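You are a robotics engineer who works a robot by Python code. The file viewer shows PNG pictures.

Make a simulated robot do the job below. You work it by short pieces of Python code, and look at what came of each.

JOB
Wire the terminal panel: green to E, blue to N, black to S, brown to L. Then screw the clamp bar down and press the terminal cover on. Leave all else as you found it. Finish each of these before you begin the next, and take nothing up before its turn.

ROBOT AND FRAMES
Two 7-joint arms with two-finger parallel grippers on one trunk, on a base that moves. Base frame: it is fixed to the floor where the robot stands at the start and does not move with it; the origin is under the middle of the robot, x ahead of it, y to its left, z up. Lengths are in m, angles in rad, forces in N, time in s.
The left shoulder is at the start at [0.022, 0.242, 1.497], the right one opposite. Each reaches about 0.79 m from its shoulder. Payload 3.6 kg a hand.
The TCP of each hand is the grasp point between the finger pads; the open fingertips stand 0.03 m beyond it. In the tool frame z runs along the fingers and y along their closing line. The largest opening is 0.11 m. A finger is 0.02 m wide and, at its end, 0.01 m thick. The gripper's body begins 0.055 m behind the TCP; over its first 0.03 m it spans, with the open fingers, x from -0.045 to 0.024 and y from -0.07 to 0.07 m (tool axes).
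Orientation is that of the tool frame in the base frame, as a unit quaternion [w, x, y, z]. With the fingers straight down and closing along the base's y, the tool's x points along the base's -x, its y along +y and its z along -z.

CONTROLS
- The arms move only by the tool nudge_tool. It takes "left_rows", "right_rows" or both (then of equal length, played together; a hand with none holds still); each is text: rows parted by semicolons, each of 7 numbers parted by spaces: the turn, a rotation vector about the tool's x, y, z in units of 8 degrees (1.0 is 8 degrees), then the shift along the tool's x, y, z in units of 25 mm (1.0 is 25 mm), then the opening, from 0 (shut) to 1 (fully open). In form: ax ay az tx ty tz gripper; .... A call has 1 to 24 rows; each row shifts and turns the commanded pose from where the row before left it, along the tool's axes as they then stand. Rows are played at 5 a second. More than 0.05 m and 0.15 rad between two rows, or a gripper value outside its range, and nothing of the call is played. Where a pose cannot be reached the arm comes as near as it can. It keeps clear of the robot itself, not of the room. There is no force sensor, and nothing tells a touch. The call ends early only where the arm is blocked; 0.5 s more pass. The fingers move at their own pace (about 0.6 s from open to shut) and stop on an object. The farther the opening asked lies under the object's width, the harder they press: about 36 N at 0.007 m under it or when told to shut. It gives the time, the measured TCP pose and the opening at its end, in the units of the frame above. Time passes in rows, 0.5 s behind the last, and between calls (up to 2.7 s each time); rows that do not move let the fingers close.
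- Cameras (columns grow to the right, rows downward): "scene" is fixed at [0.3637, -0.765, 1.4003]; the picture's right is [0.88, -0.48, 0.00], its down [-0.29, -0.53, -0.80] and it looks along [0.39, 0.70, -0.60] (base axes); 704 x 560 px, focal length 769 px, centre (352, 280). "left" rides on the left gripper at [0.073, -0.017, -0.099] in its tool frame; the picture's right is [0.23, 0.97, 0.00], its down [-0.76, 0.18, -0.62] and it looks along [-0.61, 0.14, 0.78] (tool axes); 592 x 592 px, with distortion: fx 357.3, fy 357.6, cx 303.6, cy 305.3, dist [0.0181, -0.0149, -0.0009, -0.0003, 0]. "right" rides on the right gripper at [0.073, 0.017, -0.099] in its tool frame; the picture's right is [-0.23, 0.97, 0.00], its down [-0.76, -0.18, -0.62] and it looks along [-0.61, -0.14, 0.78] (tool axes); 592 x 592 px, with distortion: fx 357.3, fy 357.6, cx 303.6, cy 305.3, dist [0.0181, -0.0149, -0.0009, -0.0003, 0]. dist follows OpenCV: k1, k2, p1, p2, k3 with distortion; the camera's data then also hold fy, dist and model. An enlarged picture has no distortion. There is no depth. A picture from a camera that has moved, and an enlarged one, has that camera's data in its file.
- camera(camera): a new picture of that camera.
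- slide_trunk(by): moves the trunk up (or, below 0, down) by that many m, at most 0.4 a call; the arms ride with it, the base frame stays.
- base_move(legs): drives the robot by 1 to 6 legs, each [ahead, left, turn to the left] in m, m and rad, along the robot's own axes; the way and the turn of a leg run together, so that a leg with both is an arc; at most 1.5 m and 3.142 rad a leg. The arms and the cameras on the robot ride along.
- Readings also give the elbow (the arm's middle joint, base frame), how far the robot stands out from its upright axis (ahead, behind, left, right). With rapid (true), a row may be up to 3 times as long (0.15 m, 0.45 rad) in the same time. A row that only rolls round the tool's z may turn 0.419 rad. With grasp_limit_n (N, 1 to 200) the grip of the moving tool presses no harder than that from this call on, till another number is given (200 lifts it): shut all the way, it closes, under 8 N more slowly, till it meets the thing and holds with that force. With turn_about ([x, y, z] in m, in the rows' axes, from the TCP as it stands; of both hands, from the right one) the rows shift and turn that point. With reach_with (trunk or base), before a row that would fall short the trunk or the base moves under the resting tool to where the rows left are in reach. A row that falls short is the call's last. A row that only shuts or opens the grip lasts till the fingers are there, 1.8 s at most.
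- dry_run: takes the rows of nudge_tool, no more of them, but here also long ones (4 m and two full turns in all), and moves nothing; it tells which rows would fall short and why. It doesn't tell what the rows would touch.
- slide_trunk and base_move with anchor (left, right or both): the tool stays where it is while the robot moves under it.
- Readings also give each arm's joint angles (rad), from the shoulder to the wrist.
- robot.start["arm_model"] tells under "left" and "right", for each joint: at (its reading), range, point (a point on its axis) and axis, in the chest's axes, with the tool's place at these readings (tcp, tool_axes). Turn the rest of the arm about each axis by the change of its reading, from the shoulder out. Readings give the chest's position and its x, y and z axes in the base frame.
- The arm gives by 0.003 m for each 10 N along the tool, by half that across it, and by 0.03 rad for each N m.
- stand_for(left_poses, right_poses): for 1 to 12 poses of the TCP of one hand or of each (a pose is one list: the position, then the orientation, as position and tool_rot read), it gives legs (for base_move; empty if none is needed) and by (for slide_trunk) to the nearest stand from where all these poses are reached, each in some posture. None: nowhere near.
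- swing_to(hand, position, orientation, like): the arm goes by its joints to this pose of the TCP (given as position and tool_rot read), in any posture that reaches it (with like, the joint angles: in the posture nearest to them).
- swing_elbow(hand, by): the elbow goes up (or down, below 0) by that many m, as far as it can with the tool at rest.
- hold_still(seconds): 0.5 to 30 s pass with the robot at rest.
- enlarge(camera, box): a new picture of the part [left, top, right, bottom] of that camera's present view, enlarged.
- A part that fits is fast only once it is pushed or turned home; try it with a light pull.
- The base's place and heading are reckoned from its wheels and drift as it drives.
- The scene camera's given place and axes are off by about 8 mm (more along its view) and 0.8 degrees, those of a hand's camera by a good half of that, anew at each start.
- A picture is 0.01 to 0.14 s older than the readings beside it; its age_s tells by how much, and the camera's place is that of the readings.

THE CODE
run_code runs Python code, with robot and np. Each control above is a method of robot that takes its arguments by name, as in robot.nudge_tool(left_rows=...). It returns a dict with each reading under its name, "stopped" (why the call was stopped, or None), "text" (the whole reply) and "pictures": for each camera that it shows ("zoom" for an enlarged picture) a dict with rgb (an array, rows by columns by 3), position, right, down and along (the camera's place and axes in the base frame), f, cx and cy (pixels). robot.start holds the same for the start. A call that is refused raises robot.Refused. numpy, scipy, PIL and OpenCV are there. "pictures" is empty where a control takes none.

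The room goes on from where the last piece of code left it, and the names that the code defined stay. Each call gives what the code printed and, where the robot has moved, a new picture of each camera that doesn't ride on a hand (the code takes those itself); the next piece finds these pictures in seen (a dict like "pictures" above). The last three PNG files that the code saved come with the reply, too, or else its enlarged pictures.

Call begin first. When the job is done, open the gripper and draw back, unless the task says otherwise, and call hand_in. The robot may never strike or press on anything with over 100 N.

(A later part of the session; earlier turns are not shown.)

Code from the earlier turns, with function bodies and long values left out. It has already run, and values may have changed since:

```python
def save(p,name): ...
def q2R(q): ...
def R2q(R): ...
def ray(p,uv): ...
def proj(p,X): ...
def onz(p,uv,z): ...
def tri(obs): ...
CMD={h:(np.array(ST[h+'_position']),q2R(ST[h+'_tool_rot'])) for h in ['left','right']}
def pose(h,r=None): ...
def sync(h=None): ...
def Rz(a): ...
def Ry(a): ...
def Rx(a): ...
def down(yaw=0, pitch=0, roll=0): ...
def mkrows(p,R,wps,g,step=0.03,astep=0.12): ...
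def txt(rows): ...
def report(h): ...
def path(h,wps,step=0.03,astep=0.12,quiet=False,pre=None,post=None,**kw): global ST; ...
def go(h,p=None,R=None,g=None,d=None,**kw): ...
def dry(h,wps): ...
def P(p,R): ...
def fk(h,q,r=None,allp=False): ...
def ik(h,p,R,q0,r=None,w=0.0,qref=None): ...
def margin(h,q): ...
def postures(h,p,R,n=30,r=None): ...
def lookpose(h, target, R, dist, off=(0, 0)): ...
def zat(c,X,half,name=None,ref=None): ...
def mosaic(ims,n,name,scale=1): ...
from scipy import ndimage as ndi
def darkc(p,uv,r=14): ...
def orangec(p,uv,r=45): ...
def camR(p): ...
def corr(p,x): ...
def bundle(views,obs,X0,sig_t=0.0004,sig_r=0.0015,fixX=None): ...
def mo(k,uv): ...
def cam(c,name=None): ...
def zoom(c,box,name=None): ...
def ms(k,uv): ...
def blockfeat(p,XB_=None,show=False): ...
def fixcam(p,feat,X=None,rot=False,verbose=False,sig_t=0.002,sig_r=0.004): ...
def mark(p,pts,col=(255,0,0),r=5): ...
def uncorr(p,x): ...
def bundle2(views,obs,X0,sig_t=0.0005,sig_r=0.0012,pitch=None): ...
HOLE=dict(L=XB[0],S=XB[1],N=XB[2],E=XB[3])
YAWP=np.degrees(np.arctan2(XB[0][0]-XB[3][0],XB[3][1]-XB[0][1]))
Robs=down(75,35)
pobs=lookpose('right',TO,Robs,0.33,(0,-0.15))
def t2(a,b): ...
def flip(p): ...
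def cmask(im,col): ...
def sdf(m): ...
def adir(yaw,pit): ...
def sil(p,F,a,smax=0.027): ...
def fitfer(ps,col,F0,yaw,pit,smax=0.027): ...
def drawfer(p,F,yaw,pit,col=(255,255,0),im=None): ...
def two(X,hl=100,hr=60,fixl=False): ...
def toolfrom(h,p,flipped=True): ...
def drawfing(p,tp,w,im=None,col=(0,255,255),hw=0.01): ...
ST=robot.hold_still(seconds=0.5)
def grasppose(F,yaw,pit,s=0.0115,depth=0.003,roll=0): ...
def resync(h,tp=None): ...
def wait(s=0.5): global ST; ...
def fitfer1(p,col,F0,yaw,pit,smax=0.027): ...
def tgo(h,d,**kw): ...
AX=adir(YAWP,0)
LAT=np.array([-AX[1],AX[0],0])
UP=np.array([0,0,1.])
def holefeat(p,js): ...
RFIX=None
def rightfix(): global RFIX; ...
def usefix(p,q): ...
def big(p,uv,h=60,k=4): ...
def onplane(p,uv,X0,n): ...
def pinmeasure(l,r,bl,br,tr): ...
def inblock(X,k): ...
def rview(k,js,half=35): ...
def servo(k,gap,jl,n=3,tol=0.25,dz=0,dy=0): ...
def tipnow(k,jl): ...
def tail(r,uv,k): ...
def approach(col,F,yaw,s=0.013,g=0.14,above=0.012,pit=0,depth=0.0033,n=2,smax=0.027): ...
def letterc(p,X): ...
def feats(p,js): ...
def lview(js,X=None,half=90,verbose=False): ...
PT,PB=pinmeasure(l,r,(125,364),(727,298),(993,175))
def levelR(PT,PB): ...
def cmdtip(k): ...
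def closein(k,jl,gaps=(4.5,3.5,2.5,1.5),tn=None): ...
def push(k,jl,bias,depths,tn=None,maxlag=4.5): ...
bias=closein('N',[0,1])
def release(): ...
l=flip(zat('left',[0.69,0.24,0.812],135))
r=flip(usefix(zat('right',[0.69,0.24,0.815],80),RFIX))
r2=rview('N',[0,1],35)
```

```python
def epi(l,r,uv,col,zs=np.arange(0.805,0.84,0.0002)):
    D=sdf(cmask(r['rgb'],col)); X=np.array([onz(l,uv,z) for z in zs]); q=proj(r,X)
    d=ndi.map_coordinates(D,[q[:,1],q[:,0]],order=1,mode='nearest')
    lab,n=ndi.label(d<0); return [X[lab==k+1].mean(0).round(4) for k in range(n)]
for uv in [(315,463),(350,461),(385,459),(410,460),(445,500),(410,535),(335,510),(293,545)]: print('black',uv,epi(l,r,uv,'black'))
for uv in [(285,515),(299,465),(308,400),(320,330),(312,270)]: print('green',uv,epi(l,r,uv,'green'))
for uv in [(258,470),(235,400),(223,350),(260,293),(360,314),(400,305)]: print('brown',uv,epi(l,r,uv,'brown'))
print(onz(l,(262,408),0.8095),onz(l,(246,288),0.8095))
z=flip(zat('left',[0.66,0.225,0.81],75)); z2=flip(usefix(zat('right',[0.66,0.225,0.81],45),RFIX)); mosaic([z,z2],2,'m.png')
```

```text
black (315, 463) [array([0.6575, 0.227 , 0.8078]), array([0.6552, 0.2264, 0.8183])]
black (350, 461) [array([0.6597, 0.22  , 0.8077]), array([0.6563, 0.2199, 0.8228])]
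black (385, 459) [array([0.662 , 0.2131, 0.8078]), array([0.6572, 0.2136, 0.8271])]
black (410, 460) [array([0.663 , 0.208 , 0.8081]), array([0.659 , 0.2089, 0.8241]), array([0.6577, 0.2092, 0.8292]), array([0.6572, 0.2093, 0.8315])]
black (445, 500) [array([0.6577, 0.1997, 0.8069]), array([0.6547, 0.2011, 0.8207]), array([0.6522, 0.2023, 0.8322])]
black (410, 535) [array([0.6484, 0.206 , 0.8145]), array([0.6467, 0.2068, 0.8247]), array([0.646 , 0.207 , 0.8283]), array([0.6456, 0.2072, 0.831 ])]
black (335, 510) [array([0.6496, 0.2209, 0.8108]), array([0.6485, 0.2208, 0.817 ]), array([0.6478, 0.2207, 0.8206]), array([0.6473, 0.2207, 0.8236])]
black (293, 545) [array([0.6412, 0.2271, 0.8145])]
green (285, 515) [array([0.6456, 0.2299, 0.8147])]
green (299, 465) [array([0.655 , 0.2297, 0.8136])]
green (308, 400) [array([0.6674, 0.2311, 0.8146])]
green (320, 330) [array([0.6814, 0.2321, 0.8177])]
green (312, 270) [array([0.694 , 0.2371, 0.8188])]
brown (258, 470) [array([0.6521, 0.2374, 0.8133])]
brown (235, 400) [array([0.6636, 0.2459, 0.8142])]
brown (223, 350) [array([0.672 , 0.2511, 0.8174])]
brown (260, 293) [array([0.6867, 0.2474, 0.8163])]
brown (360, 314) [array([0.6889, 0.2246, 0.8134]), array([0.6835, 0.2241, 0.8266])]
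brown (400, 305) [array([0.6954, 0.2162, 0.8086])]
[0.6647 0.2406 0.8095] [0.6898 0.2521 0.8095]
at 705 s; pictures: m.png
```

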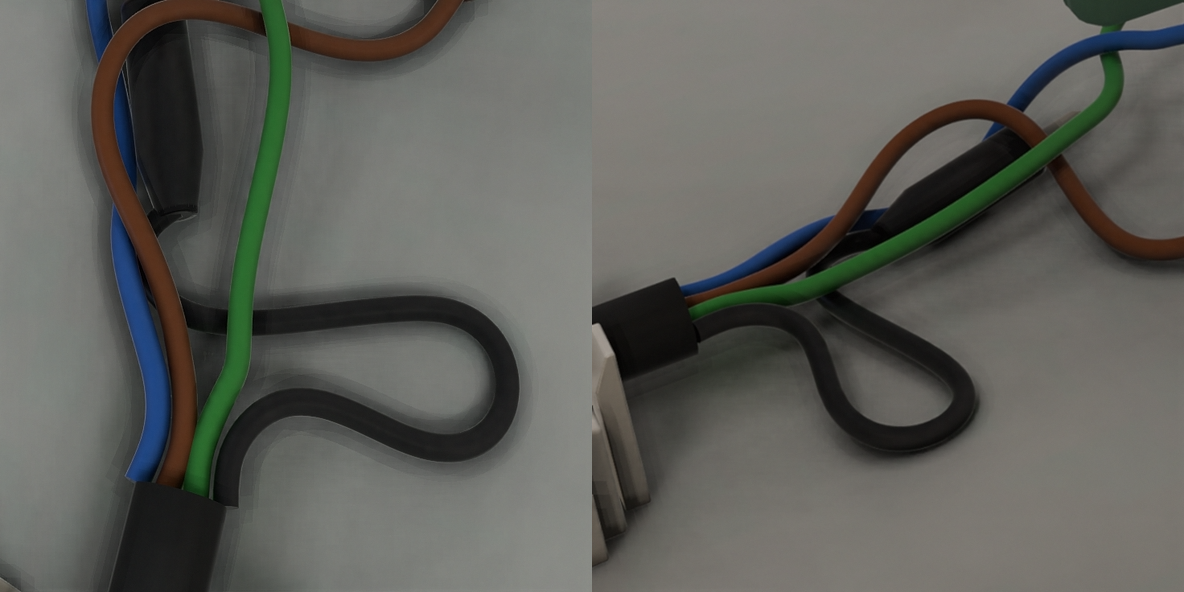

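```python
go('right',pobs+[-0.01,-0.035,0.012],Robs,step=0.01)
W0=np.array([0.6617,0.2138,0.8075]); Rw=down(-74,-7); ny=Rw[:,1]
def tippose(X,R): return np.array(X)-R[:,2]*0.03
go('left',tippose(W0+ny*0.0075+UP*0.035,Rw),Rw,g=0.11,step=0.01,astep=0.1)
go('left',tippose(W0+ny*0.0075+UP*0.010,Rw),Rw,step=0.004); wait()
rightfix()
l=flip(zat('left',W0,75)); r=flip(usefix(zat('right',W0,40),RFIX)); tp=toolfrom('left',l)
Rl=tp[1]; foot=(tp[0]-UP*0.0113,Rl)
mosaic([drawfing(l,foot,ST['left_opening'],hw=0.009),drawfing(r,tp,ST['left_opening'],hw=0.009)],2,'m.png')
```

```text
right t=709.4 pos [0.643  0.0302 0.9385] err mm [-1.3 -1.4  0.1] rot err deg [-0.21  0.11 -0.14] open 0.1102 stop None
left t=713.0 pos [0.6691 0.2135 0.8727] err mm [-0.8  1.1  0.4] rot err deg [-0.01  0.34 -0.18] open 0.012 stop None
left t=715.2 pos [0.6685 0.2103 0.8487] err mm [-1.4 -2.1  1.4] rot err deg [ 0.09  0.26 -0.02] open 0.012 stop None
fix 6 pts, shift mm [-0.6   0.77  0.19] rms px 0.14
at 720 s; pictures: scene, m.png
```

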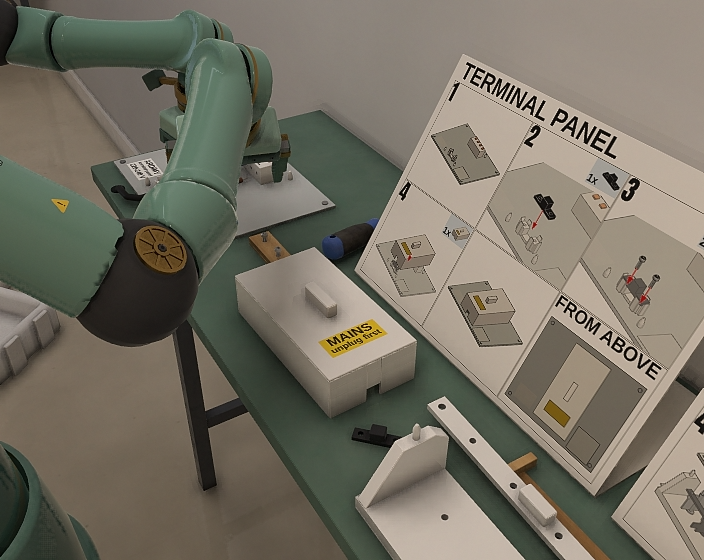

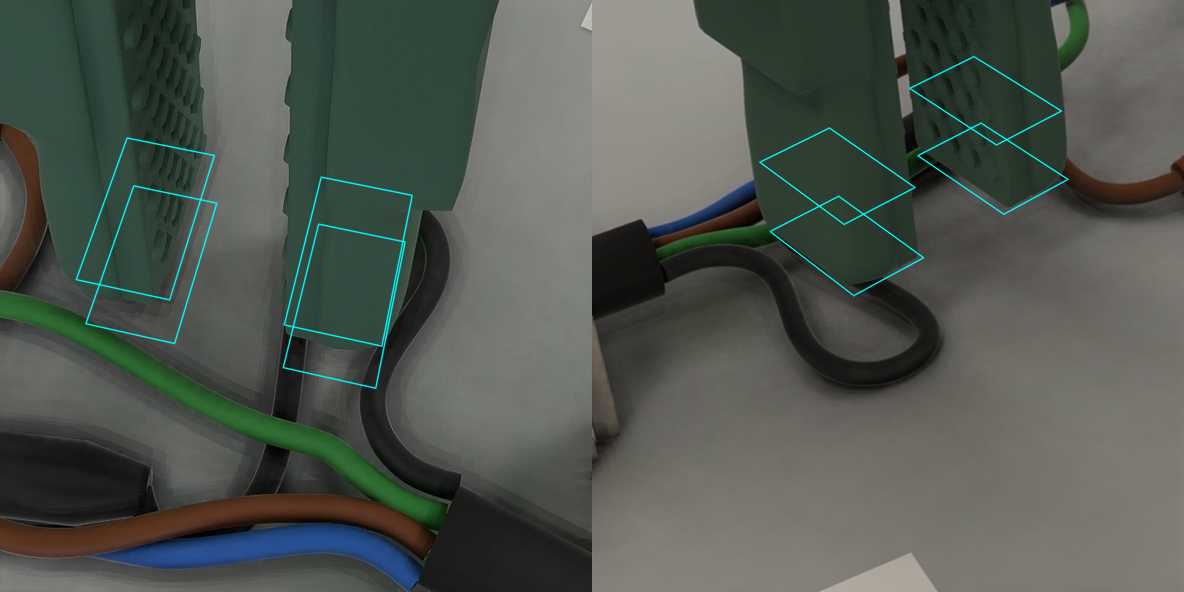

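```python
go('left',d=-UP*0.0074+np.array([0,0.001,0]),step=0.002); go('left',d=-ny*0.0042,step=0.0015); go('left',d=-UP*0.004,step=0.0015); wait()
l=flip(zat('left',W0,75)); r=flip(usefix(zat('right',W0,40),RFIX)); tp=toolfrom('left',l)
mosaic([l,r],2,'m.png')
```

```text
left t=724.4 pos [0.6679 0.2134 0.84  ] err mm [-2.   0.   0.1] rot err deg [0.09 0.25 0.07] open 0.012 stop None
left t=725.7 pos [0.6646 0.2132 0.8403] err mm [-1.3  1.   0.4] rot err deg [ 0.18  0.19 -0.03] open 0.0119 stop None
left t=726.8 pos [0.6642 0.2137 0.8389] err mm [-1.7  1.5  3. ] rot err deg [ 0.25  0.28 -0.03] open 0.0119 stop None
at 730 s; pictures: scene, m.png
```

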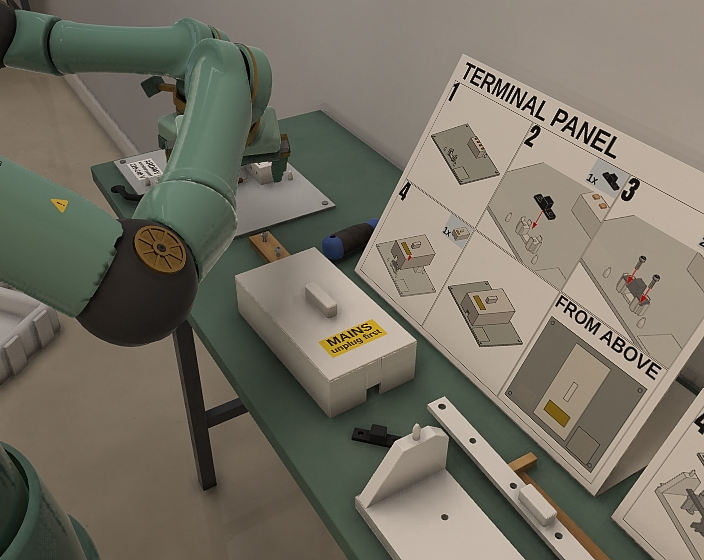

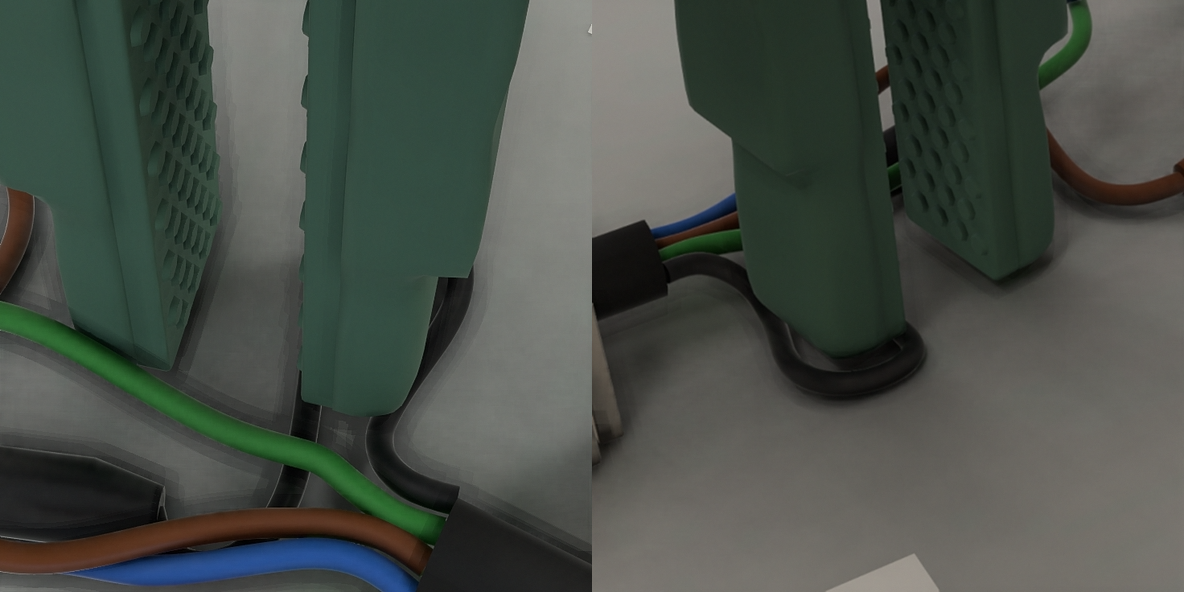

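```python
fw=adir(-80,0)
go('left',d=UP*0.0018,step=0.002); go('left',d=fw*0.010,step=0.002); wait()
l=flip(zat('left',W0,85)); r=flip(usefix(zat('right',W0,40),RFIX)); tp=toolfrom('left',l)
mosaic([l,r],2,'m.png')
```

```text
left t=734.0 pos [0.6643 0.2137 0.8393] err mm [-1.6  1.5  1.6] rot err deg [ 0.09  0.26 -0.02] open 0.0119 stop None
left t=735.8 pos [0.6664 0.2046 0.8398] err mm [-1.2  2.3  2.1] rot err deg [ 0.5   0.24 -0.1 ] open 0.012 stop None
at 739 s; pictures: scene, m.png
```

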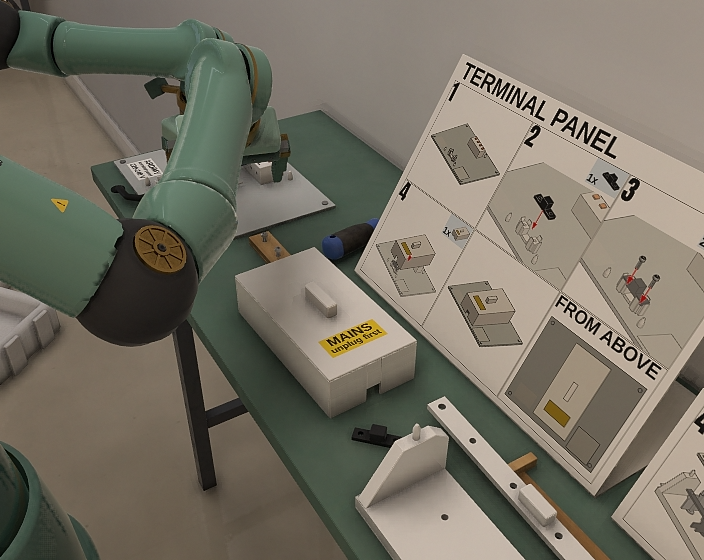

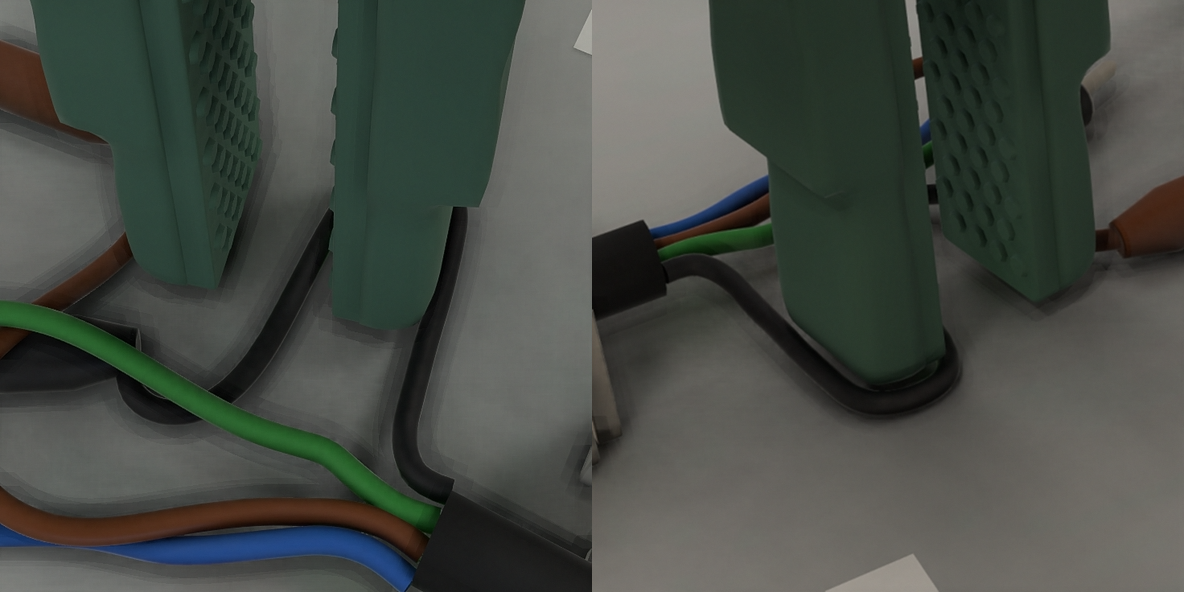

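```python
go('left',d=UP*0.006,step=0.002); go('left',d=UP*0.02,step=0.005,quiet=True)
go('left',[0.69,0.225,0.885],down(YAWP),g=0.9,step=0.01); wait()
def over(X=[0.685,0.228,0.812],hl=125,hr=70):
    rightfix()
    l=flip(zat('left',X,hl)); r=flip(usefix(zat('right',X,hr),RFIX)); return l,r
l,r=over(); mosaic([l,r],2,'m.png')
```

```text
left t=743.5 pos [0.6664 0.2028 0.8425] err mm [-1.2  0.5 -1.2] rot err deg [ 0.25  0.28 -0.03] open 0.012 stop None
left t=748.2 pos [0.6873 0.225  0.8863] err mm [-2.7 -0.   1.3] rot err deg [ 0.23 -0.23  0.15] open 0.0988 stop None
fix 6 pts, shift mm [-0.45  1.1   0.07] rms px 0.15
at 753 s; pictures: scene, m.png
```

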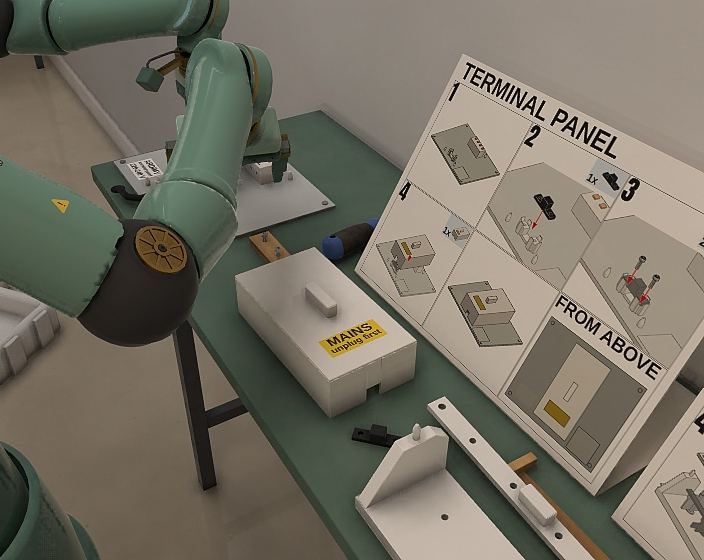

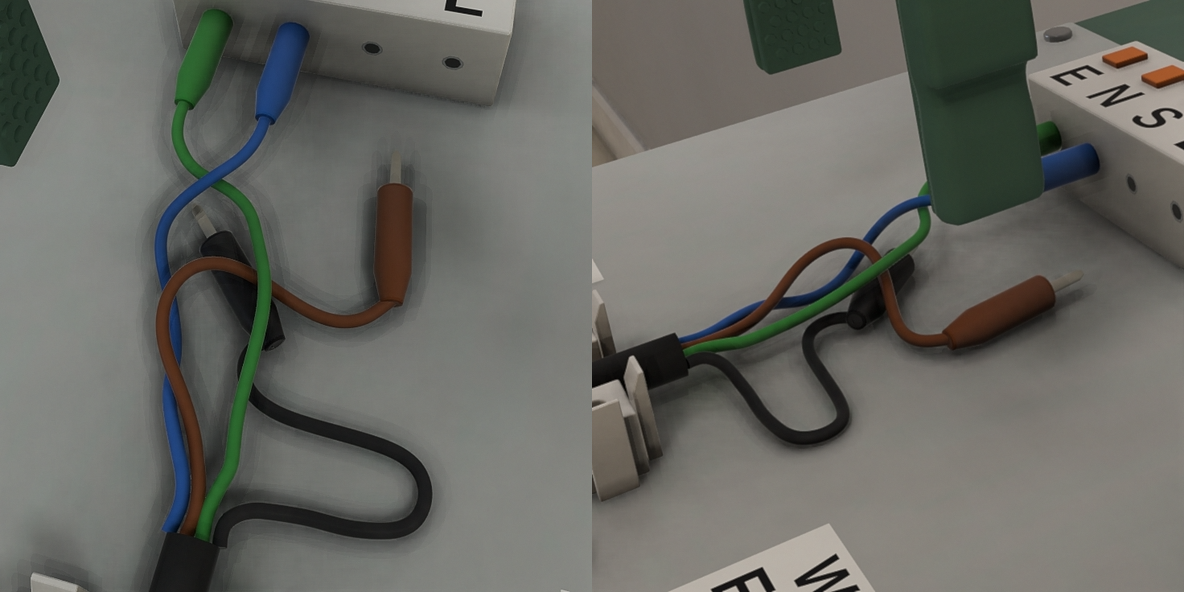

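```python
pts=[]
for uv in [(262,405),(290,421),(330,430),(375,441),(410,460),(424,495),(370,530),(300,516)]: 
    e=epi(l,r,uv,'black'); print('black',uv,e); pts.append(e[0])
for uv in [(240,420),(255,350),(263,290)]: print('green',uv,epi(l,r,uv,'green'))
for uv in [(300,305),(345,320)]: print('brown',uv,epi(l,r,uv,'brown'))
a=onz(l,(290,421),0.8075); b_=onz(l,(375,441),0.8075); W0=onz(l,(335,431),0.8075); yw=np.degrees(np.arctan2(*(b_-a)[[1,0]])); print(W0,yw)
Rw=down(yw); ny=Rw[:,1]
go('left',tippose(W0+UP*0.035,Rw),Rw,g=0.09,step=0.01,astep=0.1)
go('left',tippose(W0+UP*0.012,Rw),Rw,step=0.004); wait()
l=flip(zat('left',W0,75)); r=flip(usefix(zat('right',W0,40),RFIX)); tp=toolfrom('left',l)
foot=(tp[0]-UP*0.0135,tp[1])
mosaic([drawfing(l,foot,ST['left_opening'],hw=0.009),drawfing(r,tp,ST['left_opening'],hw=0.009)],2,'m.png')
```

```text
black (262, 405) [array([0.6633, 0.2286, 0.8071]), array([0.6597, 0.2268, 0.8208])]
black (290, 421) [array([0.6619, 0.2224, 0.8066]), array([0.6617, 0.2223, 0.8075]), array([0.6576, 0.2206, 0.8239])]
black (330, 430) [array([0.6612, 0.214 , 0.8112]), array([0.6569, 0.2131, 0.8279])]
black (375, 441) [array([0.6607, 0.2052, 0.8143]), array([0.6561, 0.2051, 0.8323])]
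black (410, 460) [array([0.6609, 0.1979, 0.8073]), array([0.6601, 0.198 , 0.8102]), array([0.6598, 0.1981, 0.8115]), array([0.6597, 0.1981, 0.812 ]), array([0.658 , 0.1984, 0.819 ]), array([0.654 , 0.1989, 0.8353])]
black (424, 495) [array([0.6557, 0.1942, 0.8067]), array([0.6494, 0.1958, 0.8356])]
black (370, 530) [array([0.6465, 0.2028, 0.8117]), array([0.6442, 0.2029, 0.825 ]), array([0.6434, 0.203 , 0.8302]), array([0.643 , 0.203 , 0.8325])]
black (300, 516) [array([0.6454, 0.2156, 0.8117]), array([0.6439, 0.215 , 0.821 ])]
green (240, 420) [array([0.658 , 0.2311, 0.8132])]
green (255, 350) [array([0.671 , 0.2321, 0.8149])]
green (263, 290) [array([0.6825, 0.2338, 0.817 ])]
brown (300, 305) [array([0.6842, 0.2265, 0.8098]), array([0.676 , 0.2238, 0.8312])]
brown (345, 320) [array([0.6823, 0.2162, 0.8129]), array([0.6736, 0.2147, 0.8357])]
[0.6622 0.2132 0.8075] -87.60272558398462
left t=759.9 pos [0.6614 0.2141 0.8718] err mm [-0.8  0.9 -0.7] rot err deg [-0.16 -0.    0.2 ] open 0.0094 stop None
left t=761.7 pos [0.6607 0.2146 0.8499] err mm [-1.5  1.4  0.4] rot err deg [-0.    0.16  0.36] open 0.0094 stop None
at 765 s; pictures: scene, m.png
```

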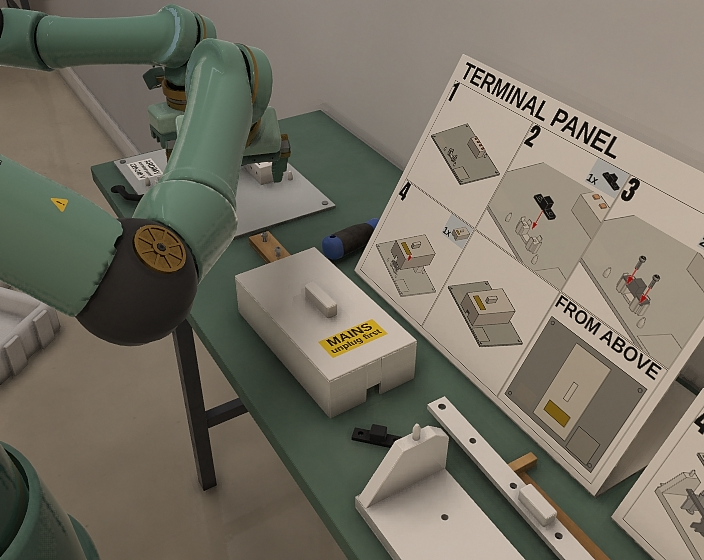

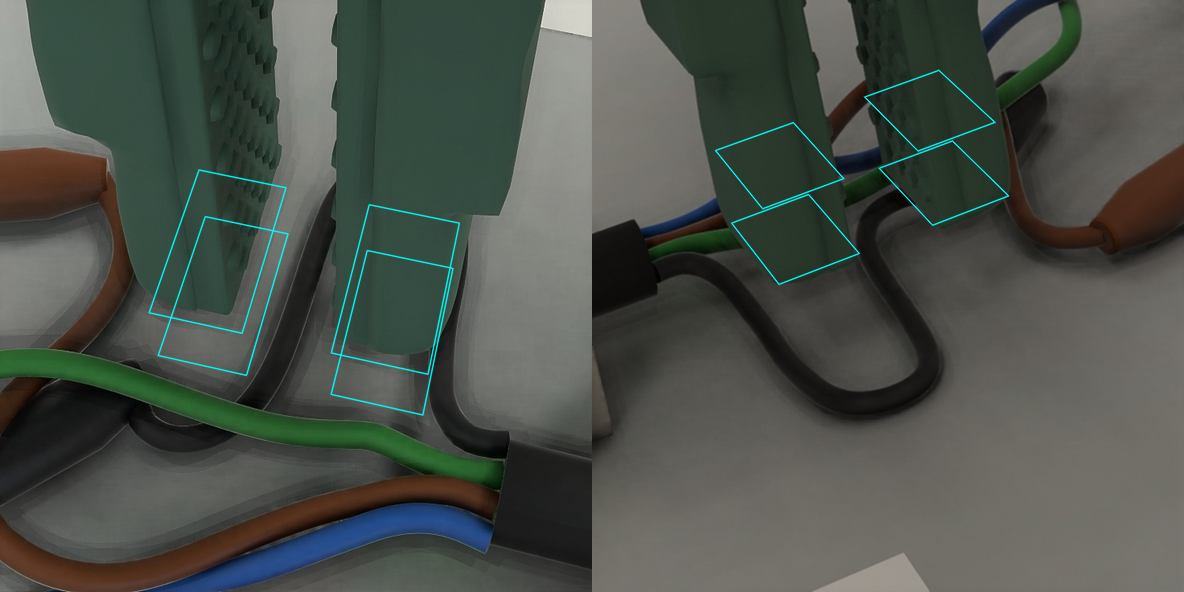

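```python
go('left',d=[0.0015,0,-0.004],step=0.003,quiet=True); go('left',d=[0,0,0.8355-CMD['left'][0][2]],step=0.002); 
l0=flip(zat('left',W0,75))
go('left',g=0,grasp_limit_n=12); go('left',d=UP*0.0015)
l=flip(zat('left',W0,75)); r=flip(usefix(zat('right',W0,40),RFIX))
mosaic([l0,l,r],2,'m.png')
```

```text
left t=771.0 pos [0.6625 0.2152 0.8367] err mm [-1.2  2.   1.2] rot err deg [-0.    0.16  0.36] open 0.0094 stop None
left t=773.5 pos [0.6624 0.215  0.8372] err mm [-1.3  1.8  1.7] rot err deg [-0.17  0.16 -0.29] open 0.0001 stop None
left t=774.6 pos [0.662  0.2136 0.8374] err mm [-1.7  0.4  0.4] rot err deg [-0.17  0.16 -0.29] open 0.0001 stop None
at 777 s; pictures: scene, m.png
```

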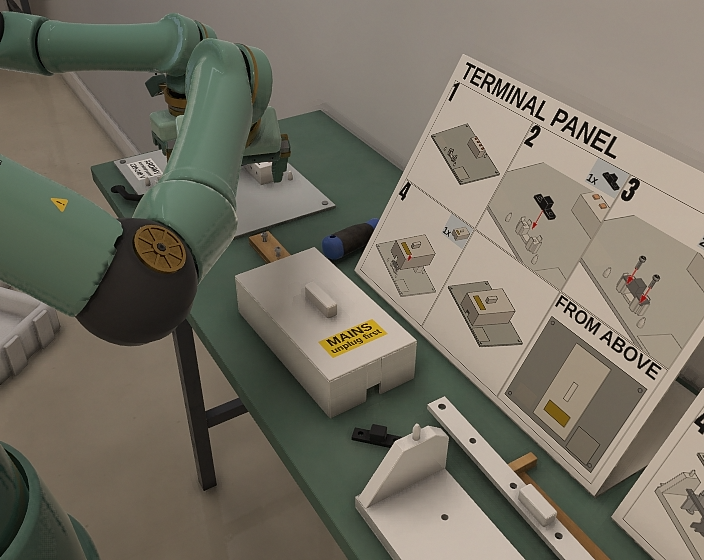

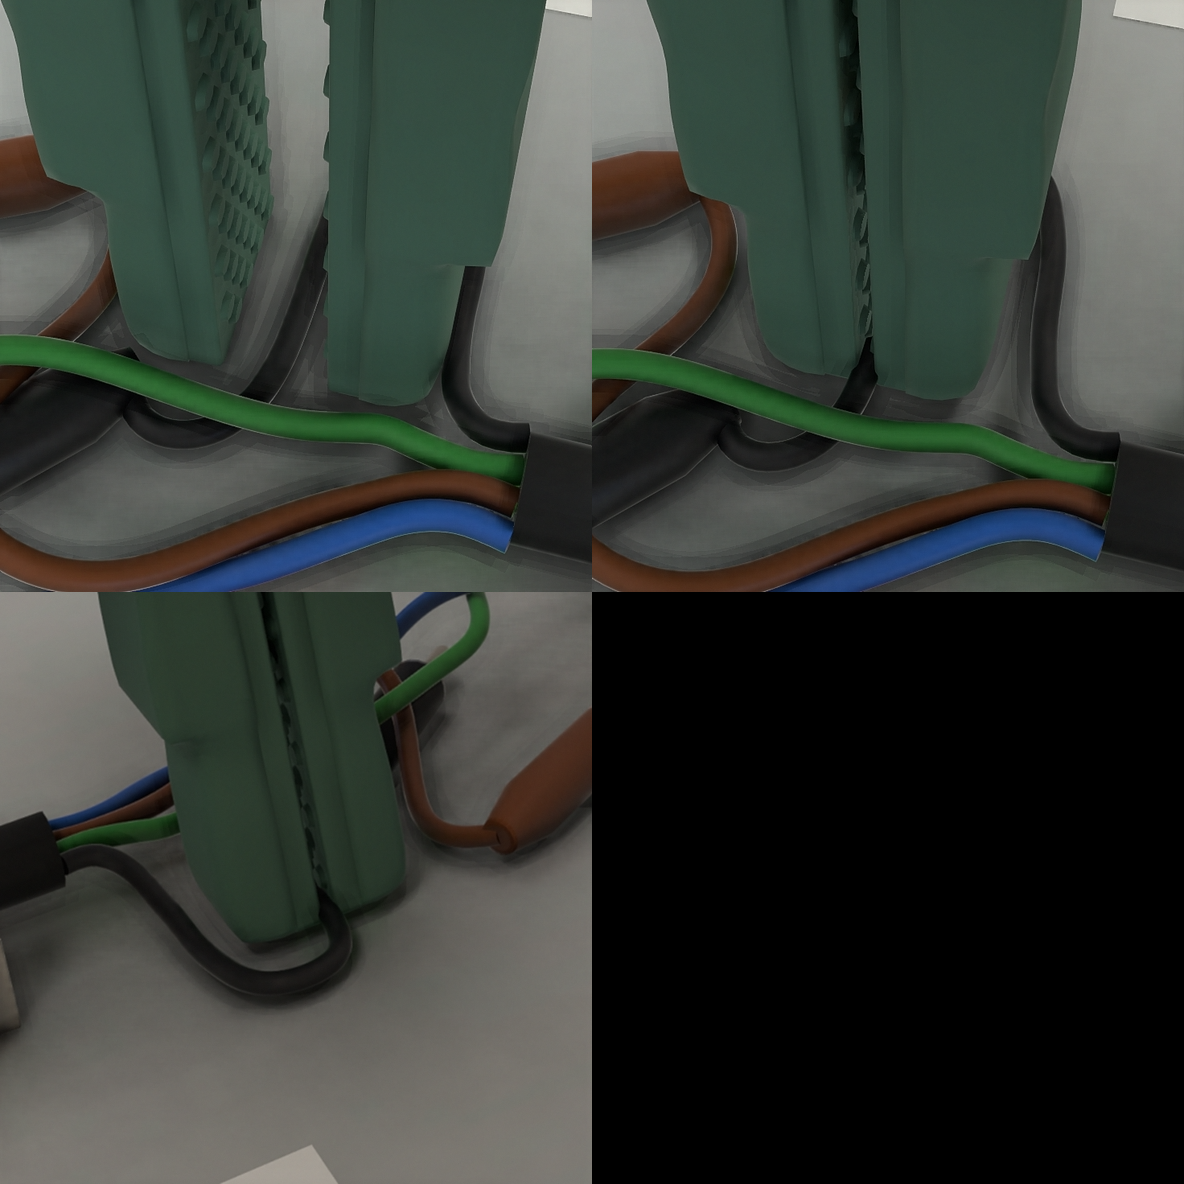

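```python
print(ST['left_joint angles'])
dry('left',[([0.65,0.195,0.842],down(-150))])
go('left',[0.654,0.200,0.841],down(-112),step=0.002,astep=0.05); wait()
l=flip(zat('left',[0.665,0.22,0.81],110)); r=flip(usefix(zat('right',[0.665,0.215,0.81],55),RFIX))
mosaic([l,r],2,'m.png')
```

```text
[0.777, 0.367, -0.867, 1.386, 1.388, -1.997, -0.185]
every row is in reach
left t=783.0 pos [0.6531 0.1986 0.8407] err mm [-0.9 -1.4 -0.3] rot err deg [0.09 0.06 0.24] open 0.0001 stop None
at 787 s; pictures: scene, m.png
```

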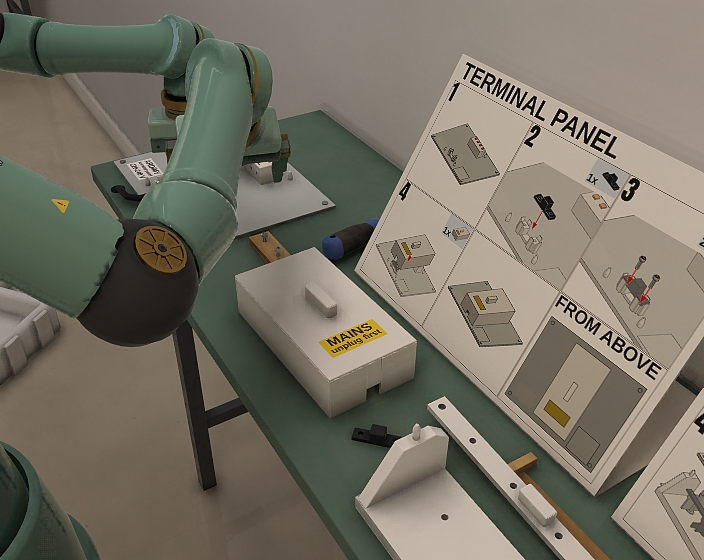

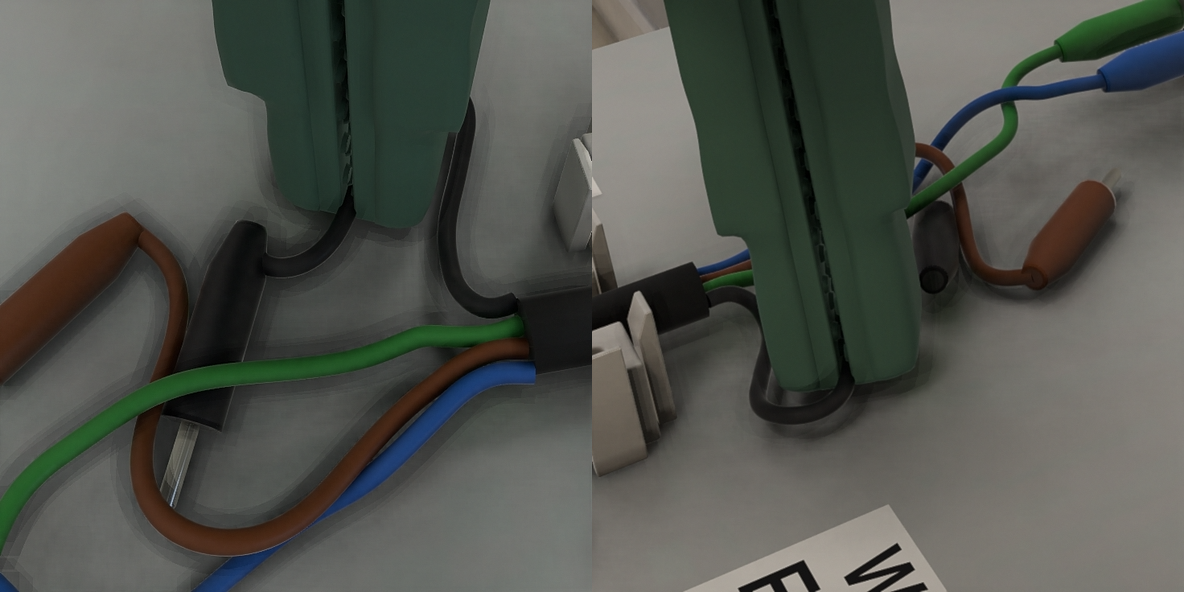

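```python
dry('left',[([0.655,0.185,0.842],down(-160))])
go('left',[0.653,0.185,0.841],down(-155),step=0.002,astep=0.05); wait()
l=flip(zat('left',[0.665,0.21,0.81],120)); r=flip(usefix(zat('right',[0.665,0.205,0.81],60),RFIX))
mosaic([l,r],2,'m.png')
```

```text
every row is in reach
left t=793.7 pos [0.6517 0.186  0.8409] err mm [-1.3  1.  -0.1] rot err deg [ 0.47 -0.01  0.07] open 0.0001 stop None
at 797 s; pictures: scene, m.png
```

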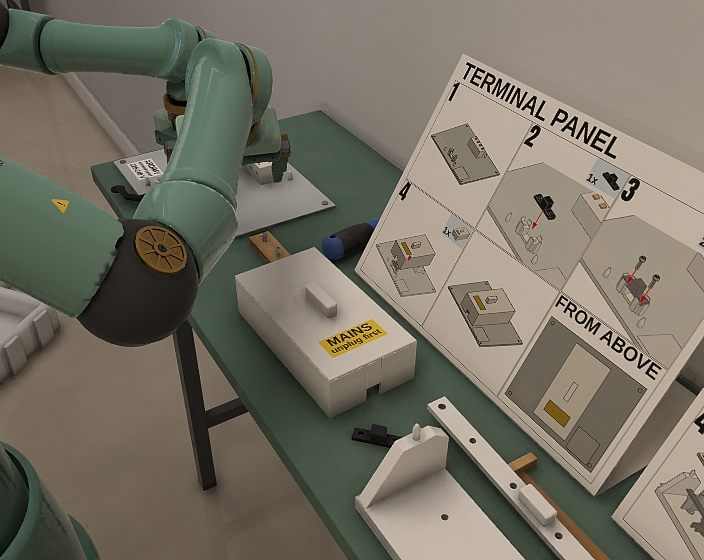

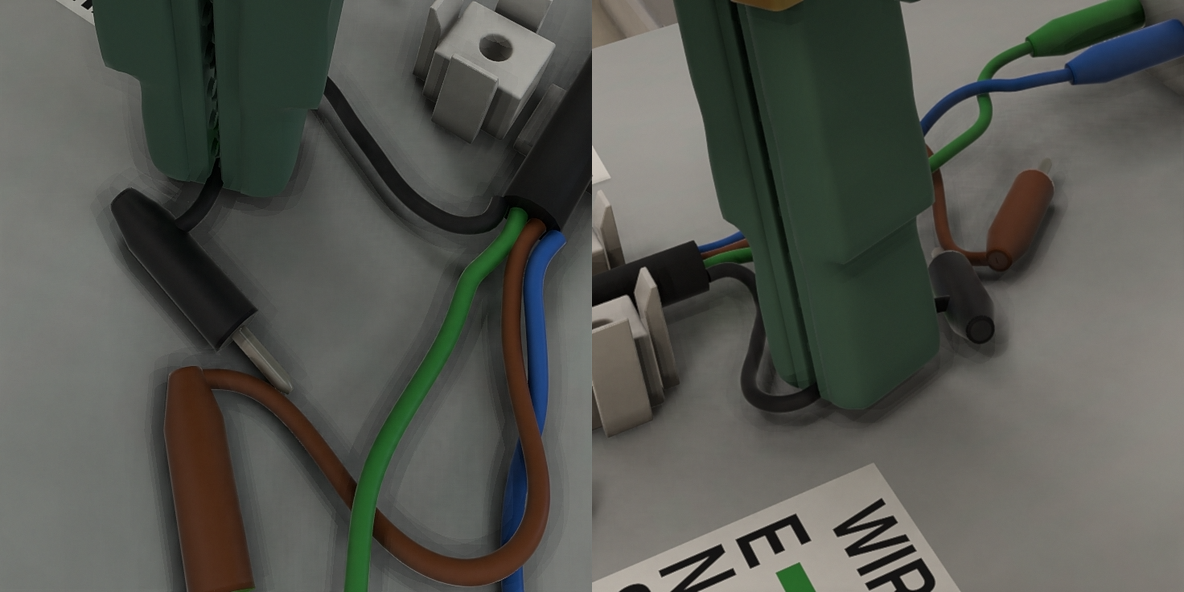

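```python
dry('left',[([0.635,0.180,0.840],down(-175))])
go('left',[0.634,0.178,0.840],down(-172),step=0.002,astep=0.05); wait()
l=flip(zat('left',[0.655,0.2,0.81],120)); r=flip(usefix(zat('right',[0.655,0.195,0.81],60),RFIX))
mosaic([l,r],2,'m.png')
```

```text
every row is in reach
left t=803.3 pos [0.6339 0.1794 0.8413] err mm [-0.1  1.4  1.3] rot err deg [ 0.01 -0.11  0.14] open 0.0 stop None
at 807 s; pictures: scene, m.png
```

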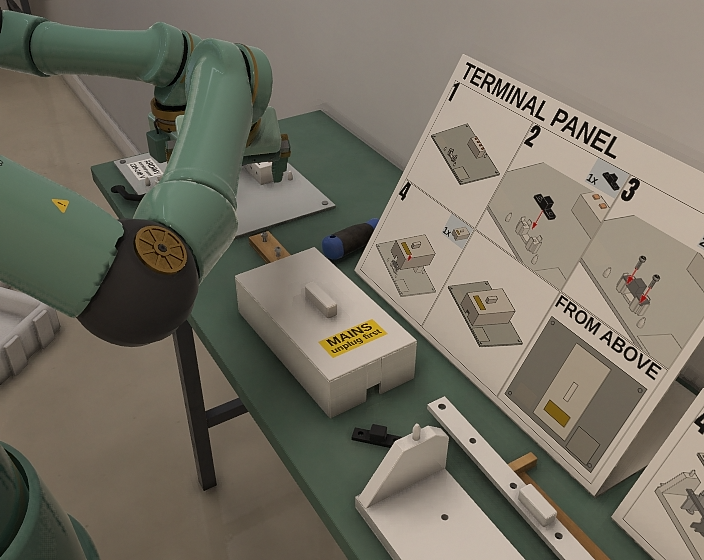

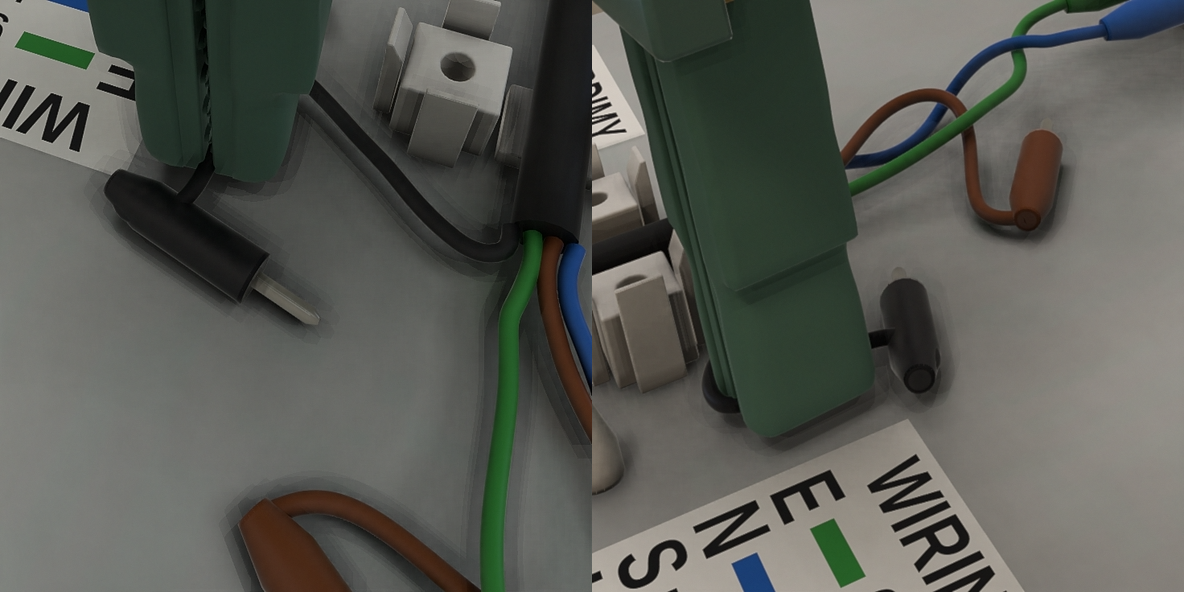

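```python
go('left',[0.642,0.182,0.8385],down(-165),step=0.002,astep=0.05)
go('left',g=0.08); go('left',d=UP*0.03,step=0.005)
go('left',[0.68,0.20,0.885],down(YAWP),g=0.9,step=0.01,astep=0.14); wait()
l,r=over([0.67,0.205,0.81]); mosaic([l,r],2,'m.png')
```

```text
left t=811.2 pos [0.6411 0.1829 0.8382] err mm [-0.9  0.9 -0.3] rot err deg [ 0.08  0.24 -0.3 ] open 0.0001 stop None
left t=812.3 pos [0.6416 0.1821 0.8376] err mm [-0.4  0.1 -0.9] rot err deg [0.07 0.36 0.06] open 0.0109 stop None
left t=814.9 pos [0.6407 0.1833 0.8693] err mm [-1.3  1.3  0.8] rot err deg [-0.13  0.1   0.06] open 0.009 stop None
left t=819.9 pos [0.6815 0.1998 0.8853] err mm [ 1.5 -0.2  0.3] rot err deg [0.23 0.23 0.04] open 0.0988 stop None
fix 6 pts, shift mm [-0.64  0.75  0.15] rms px 0.41
at 825 s; pictures: scene, m.png
```

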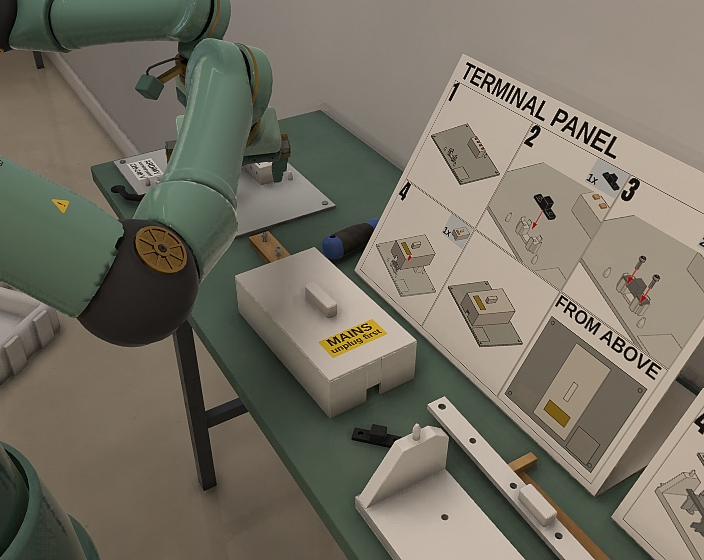

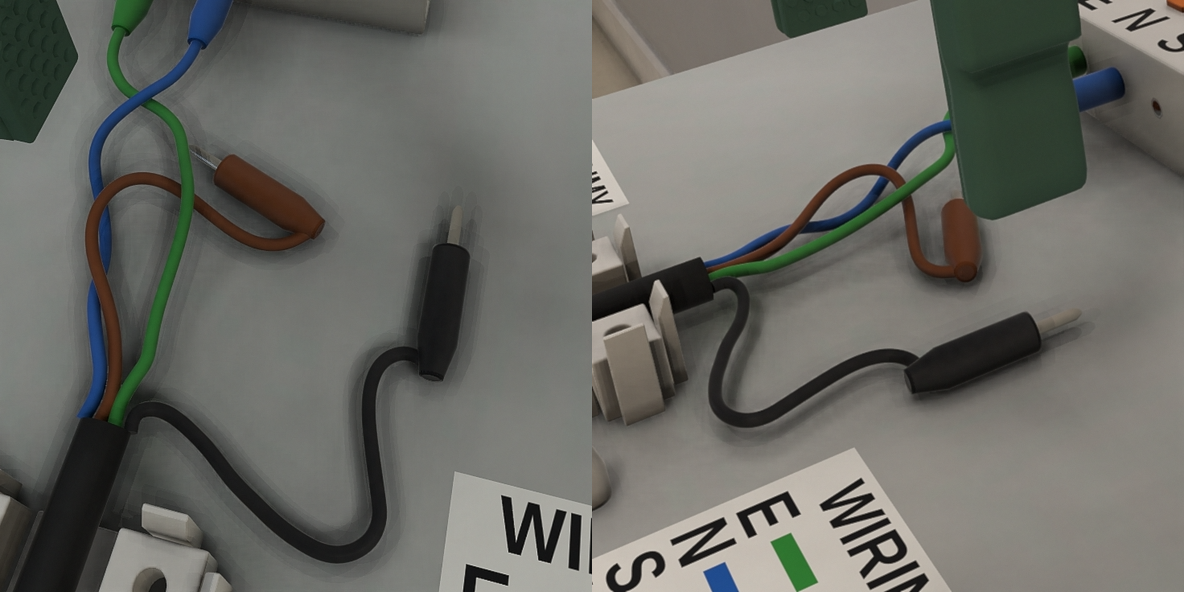

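```python
F0=onz(l,(451,250),0.8095); B0=onz(l,(432,378),0.8095); yb=np.degrees(np.arctan2(*(F0-B0)[[1,0]])); print(F0,yb)
go('left',F0-adir(yb,0)*0.012+[0,0,0.055],down(yb),g=0.25,step=0.01); wait()
G=(F0,yb,0)
for i in range(4):
    l=flip(zat('left',G[0]-adir(G[1],0)*0.012,85)); r=flip(usefix(zat('right',G[0]-adir(G[1],0)*0.012,40),RFIX))
    G=fitfer([l,r],'black',*G[:3]); print(G[0],np.round(G[1:],2))
mosaic([drawfer(l,*G[:3]),drawfer(r,*G[:3])],2,'m.png')
```

```text
[0.6885 0.1751 0.8095] 1.9510813136606218
left t=829.4 pos [0.6763 0.1735 0.8657] err mm [-0.2 -1.2  1.2] rot err deg [ 0.11  0.23 -0.23] open 0.0807 stop None
[0.6896 0.1766 0.808 ] [ 1.63 -0.03  0.24]
[0.6886 0.1737 0.8114] [-1.75  2.83  0.3 ]
[0.6887 0.1754 0.8098] [1.7  0.2  0.12]
[0.6894 0.1756 0.8076] [ 2.9  -3.86  0.29]
at 841 s; pictures: scene, m.png
```

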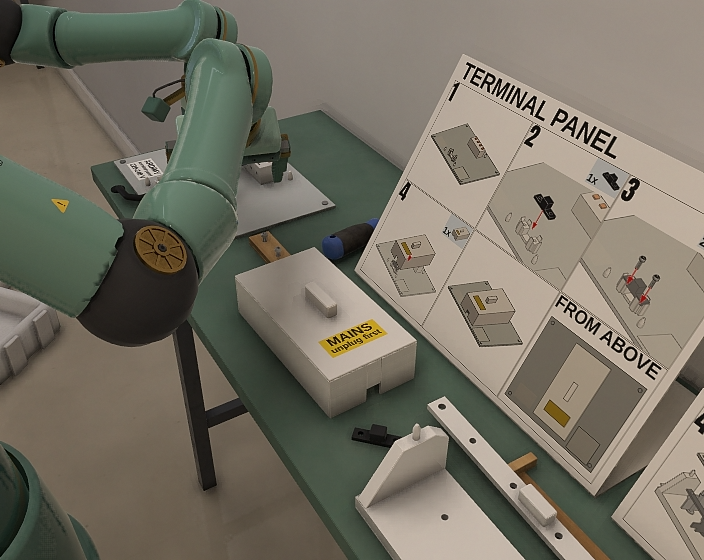

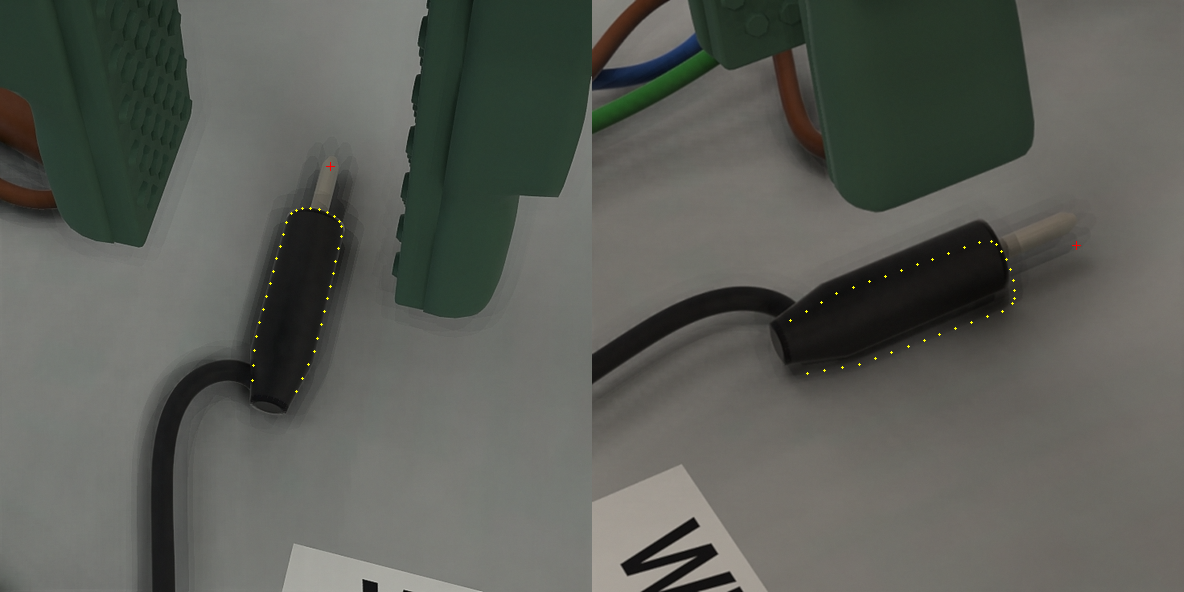

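```python
G1,l0=approach('black',np.array([0.6887,0.1754,0.8095]),1.7,s=0.012,g=0.15)
go('left',d=-UP*0.0115,step=0.003); wait()
l=flip(zat('left',G1[0]-adir(G1[1],0)*0.012,85)); r=flip(usefix(zat('right',G[0]-adir(G[1],0)*0.012,40),RFIX))
mosaic([drawfer(l0,*G1[:3]),l,r],2,'m.png')
```

```text
[0.6894 0.1778 0.8095] [3.43 0.   0.1 ] [0.9 0.8 0.2]
[0.689  0.1765 0.8095] [4.05 0.   0.11] [-0.1 -1.2 -0.1]
left t=855.9 pos [0.6764 0.1759 0.8373] err mm [-1.2  0.7  0.5] rot err deg [ 0.   -0.11 -0.26] open 0.017 stop None
at 859 s; pictures: scene, m.png
```

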